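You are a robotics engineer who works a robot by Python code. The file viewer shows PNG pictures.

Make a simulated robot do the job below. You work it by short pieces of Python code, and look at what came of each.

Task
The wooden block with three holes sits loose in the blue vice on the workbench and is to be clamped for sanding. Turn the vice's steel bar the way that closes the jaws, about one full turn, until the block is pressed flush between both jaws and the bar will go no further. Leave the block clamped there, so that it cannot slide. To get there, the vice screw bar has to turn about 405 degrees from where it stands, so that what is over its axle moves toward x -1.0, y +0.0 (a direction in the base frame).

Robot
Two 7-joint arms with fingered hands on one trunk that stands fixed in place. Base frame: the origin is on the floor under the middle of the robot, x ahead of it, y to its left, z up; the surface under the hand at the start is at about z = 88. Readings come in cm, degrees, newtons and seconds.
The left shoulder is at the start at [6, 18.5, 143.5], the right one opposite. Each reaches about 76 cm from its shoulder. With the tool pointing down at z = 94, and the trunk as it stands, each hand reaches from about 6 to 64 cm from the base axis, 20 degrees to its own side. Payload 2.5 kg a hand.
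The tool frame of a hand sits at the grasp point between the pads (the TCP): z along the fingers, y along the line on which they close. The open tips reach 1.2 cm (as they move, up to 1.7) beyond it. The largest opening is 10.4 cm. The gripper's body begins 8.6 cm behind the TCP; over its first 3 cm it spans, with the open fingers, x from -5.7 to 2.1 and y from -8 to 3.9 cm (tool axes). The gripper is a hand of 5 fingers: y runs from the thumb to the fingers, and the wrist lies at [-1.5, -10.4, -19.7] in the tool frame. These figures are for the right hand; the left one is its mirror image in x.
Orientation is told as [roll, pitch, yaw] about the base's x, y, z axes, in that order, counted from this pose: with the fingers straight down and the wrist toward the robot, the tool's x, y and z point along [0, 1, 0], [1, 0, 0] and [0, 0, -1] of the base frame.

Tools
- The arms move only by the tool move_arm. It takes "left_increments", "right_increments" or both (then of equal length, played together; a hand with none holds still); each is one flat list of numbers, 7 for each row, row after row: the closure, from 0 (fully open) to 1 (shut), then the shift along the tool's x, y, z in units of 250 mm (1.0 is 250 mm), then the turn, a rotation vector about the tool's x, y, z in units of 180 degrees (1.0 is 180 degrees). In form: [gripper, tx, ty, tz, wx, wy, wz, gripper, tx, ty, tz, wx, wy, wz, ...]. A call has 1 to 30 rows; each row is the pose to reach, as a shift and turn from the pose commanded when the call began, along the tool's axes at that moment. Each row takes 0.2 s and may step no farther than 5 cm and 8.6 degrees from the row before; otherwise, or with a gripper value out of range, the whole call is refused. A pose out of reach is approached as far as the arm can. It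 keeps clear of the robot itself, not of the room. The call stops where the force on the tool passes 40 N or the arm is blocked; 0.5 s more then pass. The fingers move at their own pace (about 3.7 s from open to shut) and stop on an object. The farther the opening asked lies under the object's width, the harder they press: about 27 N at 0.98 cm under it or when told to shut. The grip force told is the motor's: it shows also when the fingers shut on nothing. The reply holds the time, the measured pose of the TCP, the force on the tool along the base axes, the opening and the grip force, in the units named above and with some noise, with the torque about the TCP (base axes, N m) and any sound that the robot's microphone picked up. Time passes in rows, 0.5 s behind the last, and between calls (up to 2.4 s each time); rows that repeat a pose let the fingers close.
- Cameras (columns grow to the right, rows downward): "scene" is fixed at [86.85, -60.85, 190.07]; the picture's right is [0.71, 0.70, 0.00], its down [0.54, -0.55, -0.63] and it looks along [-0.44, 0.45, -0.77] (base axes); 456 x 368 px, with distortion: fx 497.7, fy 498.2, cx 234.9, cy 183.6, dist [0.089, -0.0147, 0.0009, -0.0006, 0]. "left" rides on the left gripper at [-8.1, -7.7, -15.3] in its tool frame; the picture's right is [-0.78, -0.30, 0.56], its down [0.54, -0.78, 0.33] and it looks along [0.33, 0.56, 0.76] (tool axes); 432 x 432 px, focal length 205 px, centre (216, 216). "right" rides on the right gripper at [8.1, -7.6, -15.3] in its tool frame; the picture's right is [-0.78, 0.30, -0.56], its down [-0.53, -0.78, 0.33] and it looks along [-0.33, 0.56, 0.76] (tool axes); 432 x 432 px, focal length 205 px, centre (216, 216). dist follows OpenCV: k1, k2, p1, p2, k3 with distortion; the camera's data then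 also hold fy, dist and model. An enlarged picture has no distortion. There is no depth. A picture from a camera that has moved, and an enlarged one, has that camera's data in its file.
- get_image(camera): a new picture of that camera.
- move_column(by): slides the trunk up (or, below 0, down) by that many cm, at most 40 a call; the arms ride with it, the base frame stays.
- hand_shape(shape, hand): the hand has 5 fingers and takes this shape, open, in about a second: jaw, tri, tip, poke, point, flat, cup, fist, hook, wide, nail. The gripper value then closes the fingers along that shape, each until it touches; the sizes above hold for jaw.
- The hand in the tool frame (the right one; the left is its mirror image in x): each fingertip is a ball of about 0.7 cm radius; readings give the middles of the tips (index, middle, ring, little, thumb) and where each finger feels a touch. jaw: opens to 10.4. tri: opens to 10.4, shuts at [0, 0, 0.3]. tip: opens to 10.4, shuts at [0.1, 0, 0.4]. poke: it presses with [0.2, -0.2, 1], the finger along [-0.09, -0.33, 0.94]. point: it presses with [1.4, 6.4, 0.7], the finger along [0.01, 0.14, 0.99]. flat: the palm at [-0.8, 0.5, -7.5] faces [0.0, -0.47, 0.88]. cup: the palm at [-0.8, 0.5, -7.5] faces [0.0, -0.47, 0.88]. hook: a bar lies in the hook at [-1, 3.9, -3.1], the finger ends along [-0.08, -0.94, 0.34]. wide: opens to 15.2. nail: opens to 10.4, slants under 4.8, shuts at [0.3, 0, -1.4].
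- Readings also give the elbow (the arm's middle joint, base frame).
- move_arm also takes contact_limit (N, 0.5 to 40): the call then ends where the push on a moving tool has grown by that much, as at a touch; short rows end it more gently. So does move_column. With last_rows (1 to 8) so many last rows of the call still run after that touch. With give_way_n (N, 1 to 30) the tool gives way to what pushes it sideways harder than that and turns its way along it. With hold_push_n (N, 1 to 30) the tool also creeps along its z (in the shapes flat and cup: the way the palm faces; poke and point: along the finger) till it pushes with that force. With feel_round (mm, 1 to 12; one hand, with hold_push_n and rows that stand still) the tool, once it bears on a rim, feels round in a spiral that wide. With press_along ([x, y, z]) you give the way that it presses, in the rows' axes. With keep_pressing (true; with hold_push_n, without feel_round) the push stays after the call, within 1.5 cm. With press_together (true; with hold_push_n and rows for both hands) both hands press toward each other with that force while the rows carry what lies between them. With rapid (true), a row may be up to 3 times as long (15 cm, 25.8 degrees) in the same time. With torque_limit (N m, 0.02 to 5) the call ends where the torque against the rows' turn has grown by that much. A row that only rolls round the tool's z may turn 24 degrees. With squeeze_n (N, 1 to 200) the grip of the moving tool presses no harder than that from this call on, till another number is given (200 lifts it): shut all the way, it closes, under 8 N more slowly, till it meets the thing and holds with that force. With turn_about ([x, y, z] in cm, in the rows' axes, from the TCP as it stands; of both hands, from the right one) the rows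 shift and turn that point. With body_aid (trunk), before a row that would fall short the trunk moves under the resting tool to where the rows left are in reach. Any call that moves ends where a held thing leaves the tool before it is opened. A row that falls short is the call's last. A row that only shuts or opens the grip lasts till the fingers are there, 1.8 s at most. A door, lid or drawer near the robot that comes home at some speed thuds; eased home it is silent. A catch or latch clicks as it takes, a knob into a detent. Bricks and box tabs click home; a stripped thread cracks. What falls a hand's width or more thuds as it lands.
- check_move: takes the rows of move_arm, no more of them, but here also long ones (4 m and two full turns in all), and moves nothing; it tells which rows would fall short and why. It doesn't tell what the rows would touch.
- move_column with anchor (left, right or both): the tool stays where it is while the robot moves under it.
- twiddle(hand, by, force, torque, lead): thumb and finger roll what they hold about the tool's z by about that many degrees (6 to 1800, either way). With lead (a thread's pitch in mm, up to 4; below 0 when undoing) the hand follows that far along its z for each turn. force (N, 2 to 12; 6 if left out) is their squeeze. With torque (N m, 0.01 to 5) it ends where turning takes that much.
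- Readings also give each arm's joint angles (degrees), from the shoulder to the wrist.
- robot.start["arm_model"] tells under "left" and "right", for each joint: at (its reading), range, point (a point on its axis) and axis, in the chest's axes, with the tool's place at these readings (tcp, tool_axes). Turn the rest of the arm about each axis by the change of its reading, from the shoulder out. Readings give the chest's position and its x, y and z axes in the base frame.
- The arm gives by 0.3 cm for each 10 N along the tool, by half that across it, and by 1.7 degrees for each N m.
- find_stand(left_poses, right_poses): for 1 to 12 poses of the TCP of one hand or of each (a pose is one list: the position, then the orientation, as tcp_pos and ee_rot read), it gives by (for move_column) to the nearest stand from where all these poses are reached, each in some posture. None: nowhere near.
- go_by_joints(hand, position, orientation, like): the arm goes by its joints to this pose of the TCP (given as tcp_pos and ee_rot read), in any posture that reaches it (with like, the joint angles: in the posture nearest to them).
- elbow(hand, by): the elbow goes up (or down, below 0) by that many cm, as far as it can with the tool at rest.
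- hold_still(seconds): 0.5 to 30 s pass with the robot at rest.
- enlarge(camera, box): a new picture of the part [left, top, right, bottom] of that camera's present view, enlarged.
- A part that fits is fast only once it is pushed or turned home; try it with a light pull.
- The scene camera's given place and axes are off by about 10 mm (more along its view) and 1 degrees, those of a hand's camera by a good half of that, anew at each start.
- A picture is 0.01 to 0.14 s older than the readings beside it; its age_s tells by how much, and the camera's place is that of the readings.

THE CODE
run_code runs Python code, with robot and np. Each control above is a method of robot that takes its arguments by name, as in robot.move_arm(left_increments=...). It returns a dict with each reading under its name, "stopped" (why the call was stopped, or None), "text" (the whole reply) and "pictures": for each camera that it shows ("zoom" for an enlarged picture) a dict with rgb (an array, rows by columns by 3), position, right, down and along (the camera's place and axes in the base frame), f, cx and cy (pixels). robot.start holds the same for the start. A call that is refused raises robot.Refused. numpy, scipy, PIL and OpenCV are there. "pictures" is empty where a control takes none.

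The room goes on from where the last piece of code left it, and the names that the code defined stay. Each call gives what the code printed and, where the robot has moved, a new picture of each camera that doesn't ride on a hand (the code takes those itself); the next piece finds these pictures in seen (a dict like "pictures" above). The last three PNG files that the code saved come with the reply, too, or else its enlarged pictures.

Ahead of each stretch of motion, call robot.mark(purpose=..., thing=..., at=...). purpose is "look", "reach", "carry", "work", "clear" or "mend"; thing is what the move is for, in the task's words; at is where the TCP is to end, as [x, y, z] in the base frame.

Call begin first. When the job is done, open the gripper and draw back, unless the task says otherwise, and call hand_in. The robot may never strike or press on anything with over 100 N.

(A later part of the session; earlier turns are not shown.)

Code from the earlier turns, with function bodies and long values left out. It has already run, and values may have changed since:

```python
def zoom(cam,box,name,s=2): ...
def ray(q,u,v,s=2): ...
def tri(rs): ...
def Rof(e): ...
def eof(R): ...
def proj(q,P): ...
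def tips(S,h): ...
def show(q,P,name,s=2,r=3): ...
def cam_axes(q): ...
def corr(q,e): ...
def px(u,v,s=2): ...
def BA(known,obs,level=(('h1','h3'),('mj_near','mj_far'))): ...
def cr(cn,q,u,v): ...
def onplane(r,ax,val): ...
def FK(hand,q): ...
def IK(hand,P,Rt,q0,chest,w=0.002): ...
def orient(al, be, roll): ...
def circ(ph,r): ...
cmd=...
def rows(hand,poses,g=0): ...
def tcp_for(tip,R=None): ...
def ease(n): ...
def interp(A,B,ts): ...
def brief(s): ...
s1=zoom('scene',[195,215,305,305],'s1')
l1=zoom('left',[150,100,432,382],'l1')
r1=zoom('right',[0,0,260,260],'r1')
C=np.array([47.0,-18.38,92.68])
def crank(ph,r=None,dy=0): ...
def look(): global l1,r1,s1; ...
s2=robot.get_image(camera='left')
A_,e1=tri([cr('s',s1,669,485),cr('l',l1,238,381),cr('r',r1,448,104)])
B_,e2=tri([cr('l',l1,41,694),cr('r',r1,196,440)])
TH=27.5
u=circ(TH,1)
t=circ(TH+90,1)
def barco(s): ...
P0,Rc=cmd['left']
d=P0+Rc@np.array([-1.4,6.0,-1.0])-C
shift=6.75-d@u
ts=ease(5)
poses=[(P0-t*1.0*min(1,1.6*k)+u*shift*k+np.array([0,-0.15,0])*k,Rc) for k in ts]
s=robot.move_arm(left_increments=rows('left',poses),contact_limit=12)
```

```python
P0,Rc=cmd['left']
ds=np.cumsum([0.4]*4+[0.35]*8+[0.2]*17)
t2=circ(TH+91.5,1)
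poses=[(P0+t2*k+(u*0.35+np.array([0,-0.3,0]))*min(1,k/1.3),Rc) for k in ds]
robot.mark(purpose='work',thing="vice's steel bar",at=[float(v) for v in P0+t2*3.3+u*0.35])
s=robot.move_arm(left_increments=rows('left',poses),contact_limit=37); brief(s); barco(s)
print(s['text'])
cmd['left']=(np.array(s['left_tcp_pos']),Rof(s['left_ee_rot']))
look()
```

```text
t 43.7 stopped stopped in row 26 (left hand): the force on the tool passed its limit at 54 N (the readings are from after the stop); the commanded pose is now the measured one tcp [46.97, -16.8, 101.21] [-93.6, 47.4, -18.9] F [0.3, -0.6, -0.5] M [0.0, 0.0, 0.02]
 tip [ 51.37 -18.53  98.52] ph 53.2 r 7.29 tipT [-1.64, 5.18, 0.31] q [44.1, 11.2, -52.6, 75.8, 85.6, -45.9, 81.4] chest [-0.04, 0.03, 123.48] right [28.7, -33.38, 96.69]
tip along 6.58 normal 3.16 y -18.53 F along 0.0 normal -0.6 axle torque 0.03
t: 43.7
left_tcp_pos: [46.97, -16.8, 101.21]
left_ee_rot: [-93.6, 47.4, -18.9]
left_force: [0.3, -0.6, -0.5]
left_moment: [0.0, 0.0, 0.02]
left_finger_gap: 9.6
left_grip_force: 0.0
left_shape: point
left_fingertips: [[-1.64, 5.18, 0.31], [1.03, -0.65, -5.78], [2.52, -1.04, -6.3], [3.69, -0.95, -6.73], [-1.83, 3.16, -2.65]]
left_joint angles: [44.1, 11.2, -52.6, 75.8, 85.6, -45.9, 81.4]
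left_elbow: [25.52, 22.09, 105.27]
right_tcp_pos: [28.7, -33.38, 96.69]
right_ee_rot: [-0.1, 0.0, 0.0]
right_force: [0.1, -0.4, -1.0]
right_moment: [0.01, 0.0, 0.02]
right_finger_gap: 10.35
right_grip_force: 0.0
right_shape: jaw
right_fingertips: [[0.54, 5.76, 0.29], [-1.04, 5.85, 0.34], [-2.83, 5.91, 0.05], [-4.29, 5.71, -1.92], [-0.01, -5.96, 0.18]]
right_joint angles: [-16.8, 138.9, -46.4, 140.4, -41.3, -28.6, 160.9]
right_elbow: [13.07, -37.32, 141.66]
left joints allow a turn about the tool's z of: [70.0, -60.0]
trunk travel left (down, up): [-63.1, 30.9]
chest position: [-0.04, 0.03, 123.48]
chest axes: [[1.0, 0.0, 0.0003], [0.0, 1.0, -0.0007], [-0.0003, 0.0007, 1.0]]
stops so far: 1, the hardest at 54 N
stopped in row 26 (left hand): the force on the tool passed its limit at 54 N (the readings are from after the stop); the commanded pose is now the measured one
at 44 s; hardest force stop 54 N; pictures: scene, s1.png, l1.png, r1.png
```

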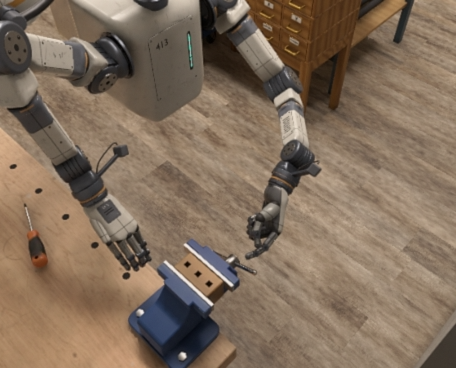

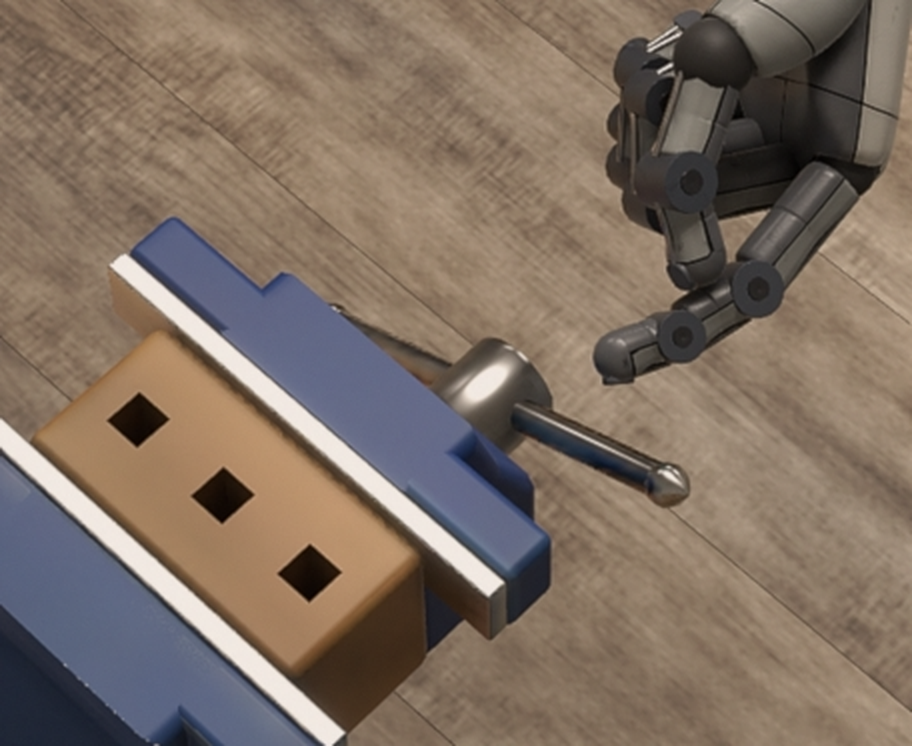

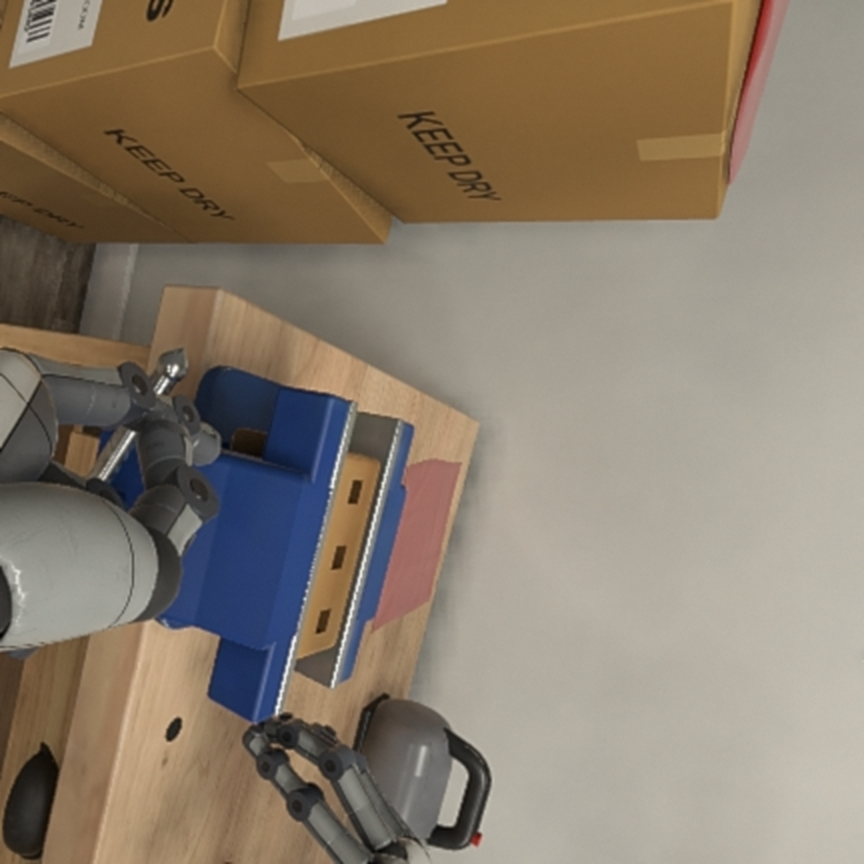

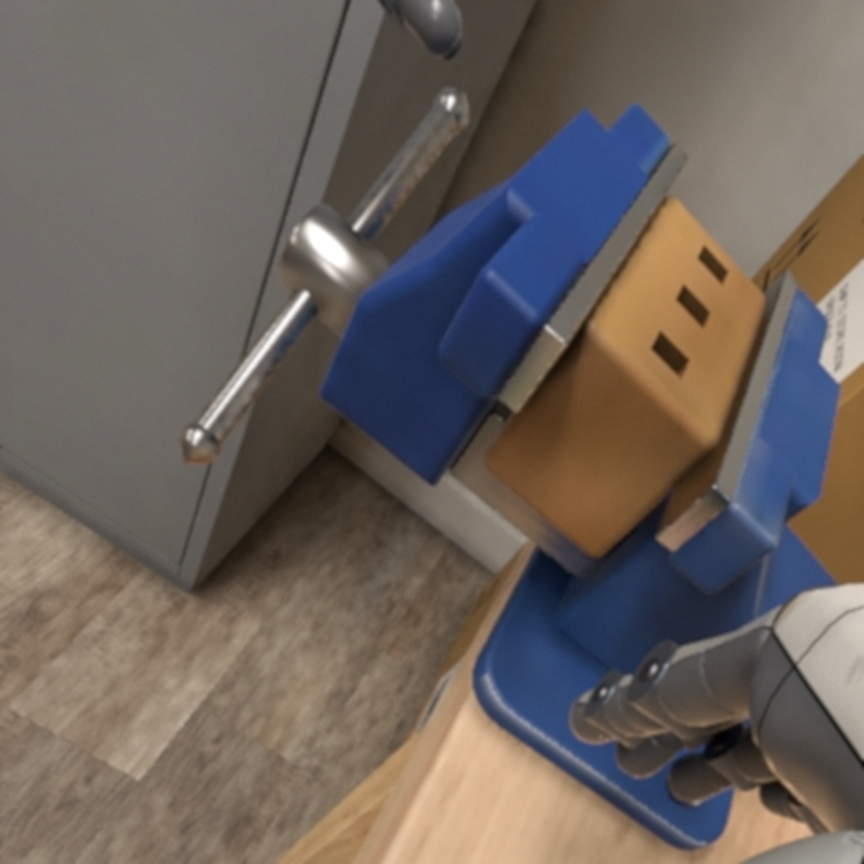

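```python
P0,Rc=cmd['left']
goal=(P0+np.array([-2,12,4]),Rc)
robot.mark(purpose='clear',thing="vice's steel bar",at=[float(v) for v in goal[0]])
s=robot.move_arm(left_increments=rows('left',interp(cmd['left'],goal,ease(8)))); brief(s)
s=robot.hand_shape(shape='jaw',hand='left'); print(s['text'])
g2=zoom('scene',[155,225,275,323],'g2'); g1=zoom('right',[90,10,310,230],'g1'); l1=zoom('left',[150,100,400,350],'l1')
```

```text
t 45.7 stopped None tcp [44.71, -4.81, 105.0] [-93.6, 47.3, -18.8] F [-0.1, -0.4, -1.2] M [-0.01, -0.04, -0.01]
 tip [ 49.7   -6.39 101.3 ] ph 72.6 r 9.03 tipT [-1.34, 6.27, -0.03] q [38.7, 32.2, -42.8, 95.1, 95.0, -54.4, 81.7] chest [-0.02, 0.01, 123.61] right [28.72, -33.43, 96.7]
t: 46.6
left_tcp_pos: [44.72, -4.86, 105.0]
left_ee_rot: [-93.7, 47.4, -19.0]
left_force: [-0.4, 0.1, 0.3]
left_moment: [-0.04, -0.02, 0.01]
left_finger_gap: 9.42
left_grip_force: 0.0
left_shape: jaw
left_fingertips: [[-0.63, 5.76, 0.32], [1.08, 5.03, 0.39], [2.71, 4.76, 0.16], [4.45, 4.59, -1.41], [-0.13, -5.51, 0.32]]
left_joint angles: [38.7, 32.1, -42.8, 95.0, 95.1, -54.4, 81.6]
left_elbow: [21.83, 31.66, 106.29]
right_tcp_pos: [28.72, -33.43, 96.7]
right_ee_rot: [-0.1, 0.0, 0.0]
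right_force: [-0.1, 1.1, 0.1]
right_moment: [0.0, 0.0, 0.02]
right_finger_gap: 10.35
right_grip_force: 0.1
right_shape: jaw
right_fingertips: [[0.54, 5.76, 0.29], [-1.04, 5.85, 0.34], [-2.83, 5.91, 0.05], [-4.29, 5.71, -1.92], [-0.01, -5.96, 0.18]]
right_joint angles: [-16.6, 139.0, -46.4, 140.4, -41.3, -28.5, 160.9]
right_elbow: [13.02, -37.2, 141.75]
trunk travel left (down, up): [-63.1, 30.9]
chest position: [-0.02, 0.01, 123.61]
chest axes: [[1.0, 0.0, 0.0], [0.0, 1.0, 0.0], [0.0, 0.0, 1.0]]
stops so far: 1, the hardest at 54 N
g2 456 373 {'position': array([ 86.85, -60.85, 190.07]), 'right': array([0.71, 0.7 , 0.  ]), 'down': array([ 0.54, -0.55, -0.63]), 'along': array([-0.44,  0.45, -0.77]), 'f': 1896.1, 'cx': 303.4, 'cy': -155.7, 'age_s': 0.089}
g1 432 432 {'position': array([ 21.11, -25.21, 111.84]), 'right': array([ 0.3 , -0.78,  0.56]), 'down': array([-0.78, -0.54, -0.33]), 'along': array([ 0.55, -0.33, -0.76]), 'f': 402.4, 'cx': 247.4, 'cy': 404.5, 'age_s': 0.069}
l1 432 432 {'position': array([ 50.14,   9.89, 115.61]), 'right': array([ 0.21, -0.61,  0.77]), 'down': array([-0.97, -0.05,  0.22]), 'along': array([-0.1 , -0.79, -0.6 ]), 'f': 354.1, 'cx': 114.0, 'cy': 200.4, 'age_s': 0.086}
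at 47 s; pictures: scene, g2.png, g1.png, l1.png
```

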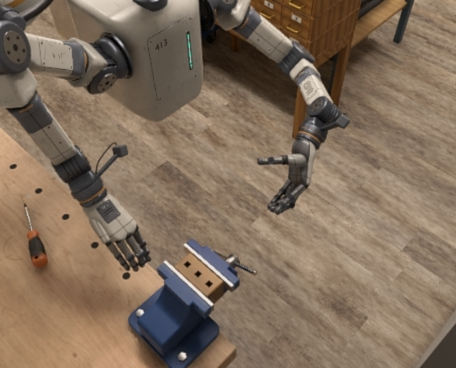

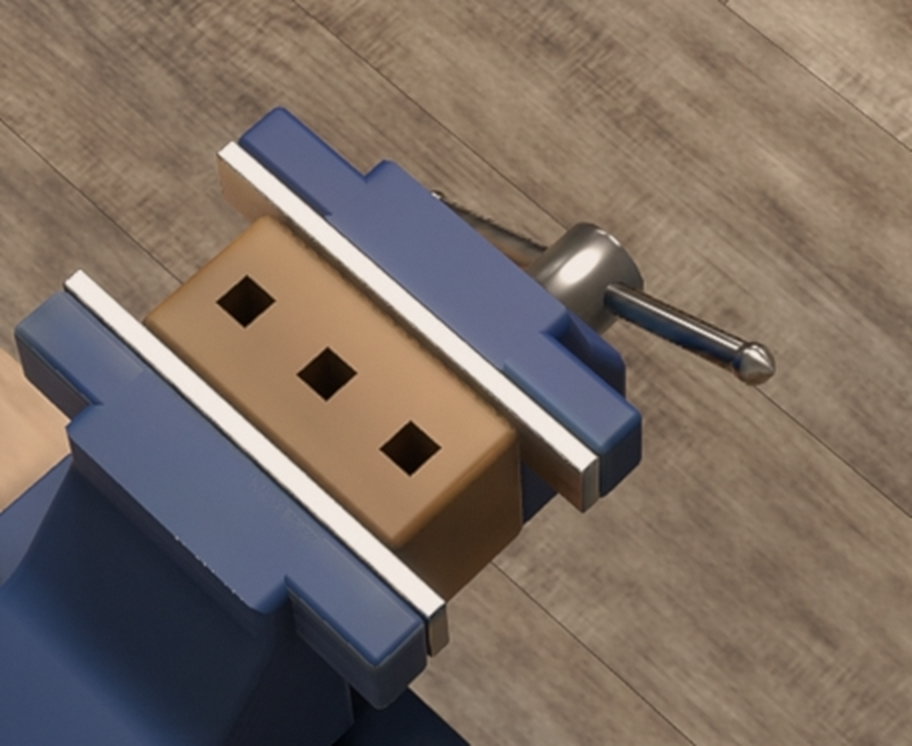

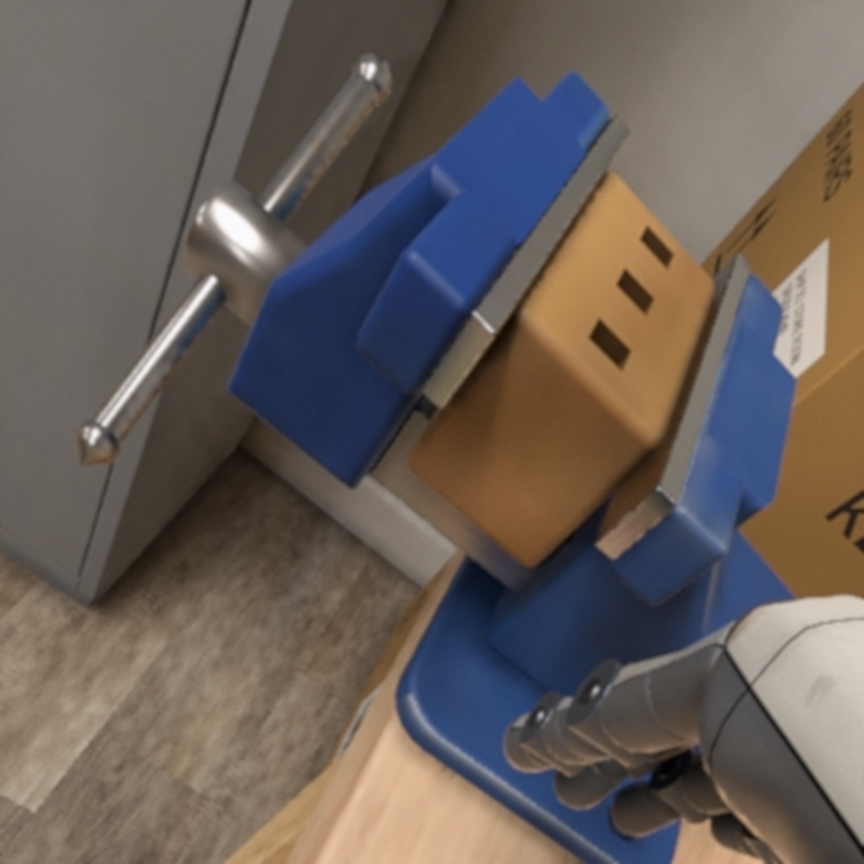

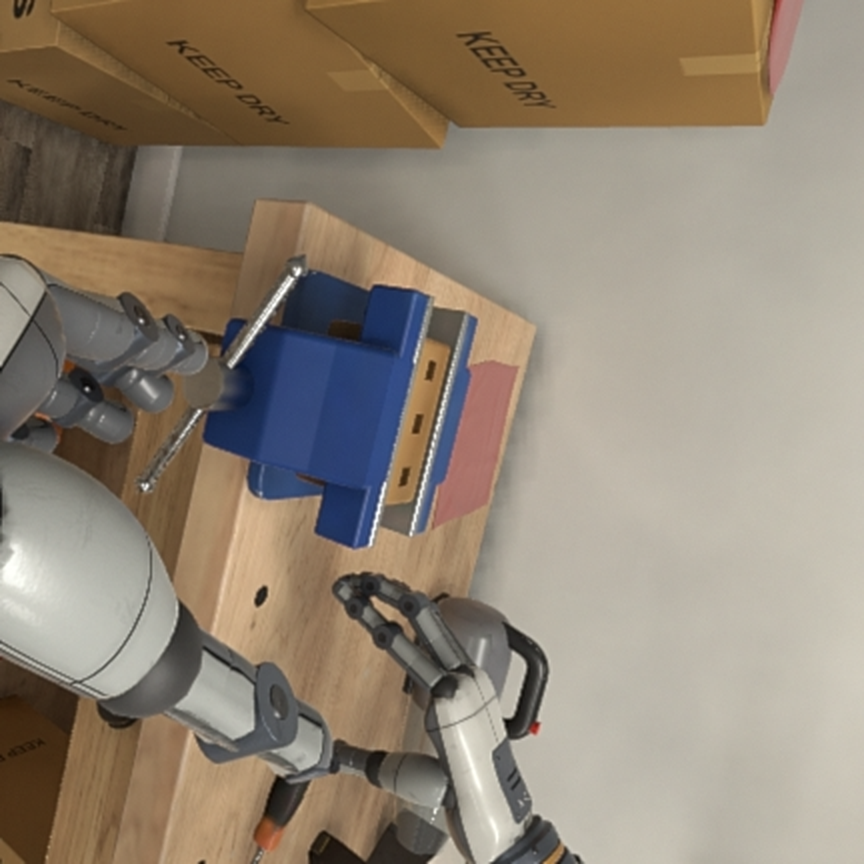

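```python
robot.mark(purpose='clear',thing="blue vice",at=[float(v) for v in np.array(s['left_tcp_pos'])+[0,0,14]])
s=robot.move_column(by=14); brief(s); print(s['right_force'],s['left_finger_gap'])
g2b=zoom('scene',[155,225,275,323],'g2')
print('mean picture change at the vice',np.abs(g2b['rgb'].astype(float)-g2['rgb']).mean())
```

```text
t 49.1 stopped None tcp [44.87, -4.96, 119.04] [-93.7, 47.4, -19.0] F [0.2, -0.9, -0.1] M [-0.01, 0.02, 0.0]
 tip [ 48.92  -6.65 115.24] ph 85.1 r 22.64 tipT [-0.63, 5.76, 0.32] q [39.0, 32.4, -43.4, 94.9, 95.5, -53.9, 81.5] chest [0.05, 0.02, 137.64] right [28.74, -33.34, 110.6]
[-0.1, 0.0, 0.5] 10.21
g2 456 373 {'position': array([ 86.85, -60.85, 190.07]), 'right': array([0.71, 0.7 , 0.  ]), 'down': array([ 0.54, -0.55, -0.63]), 'along': array([-0.44,  0.45, -0.77]), 'f': 1896.1, 'cx': 303.4, 'cy': -155.7, 'age_s': 0.095}
mean picture change at the vice 4.052753084677735
at 49 s; pictures: scene, g2.png
```

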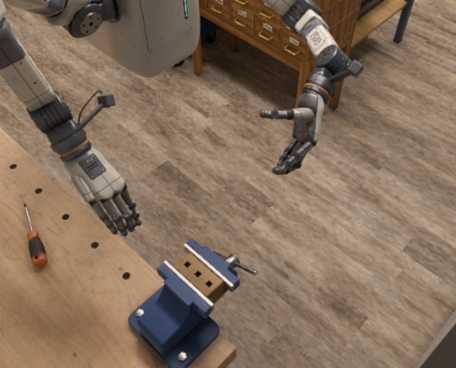

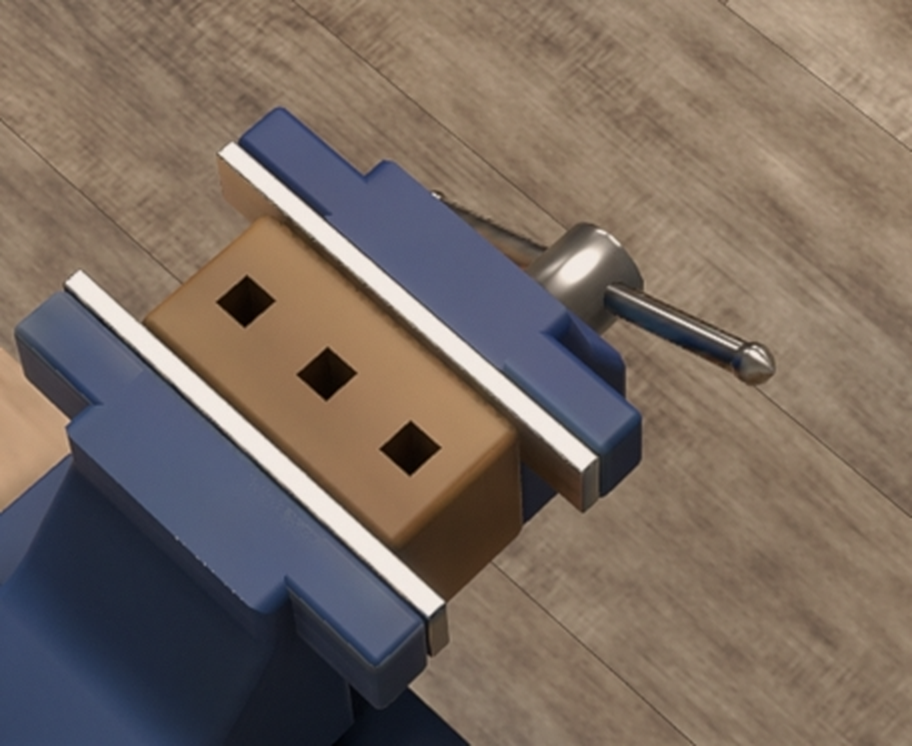

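Request:
hand_in()

```text
Handed in.
```

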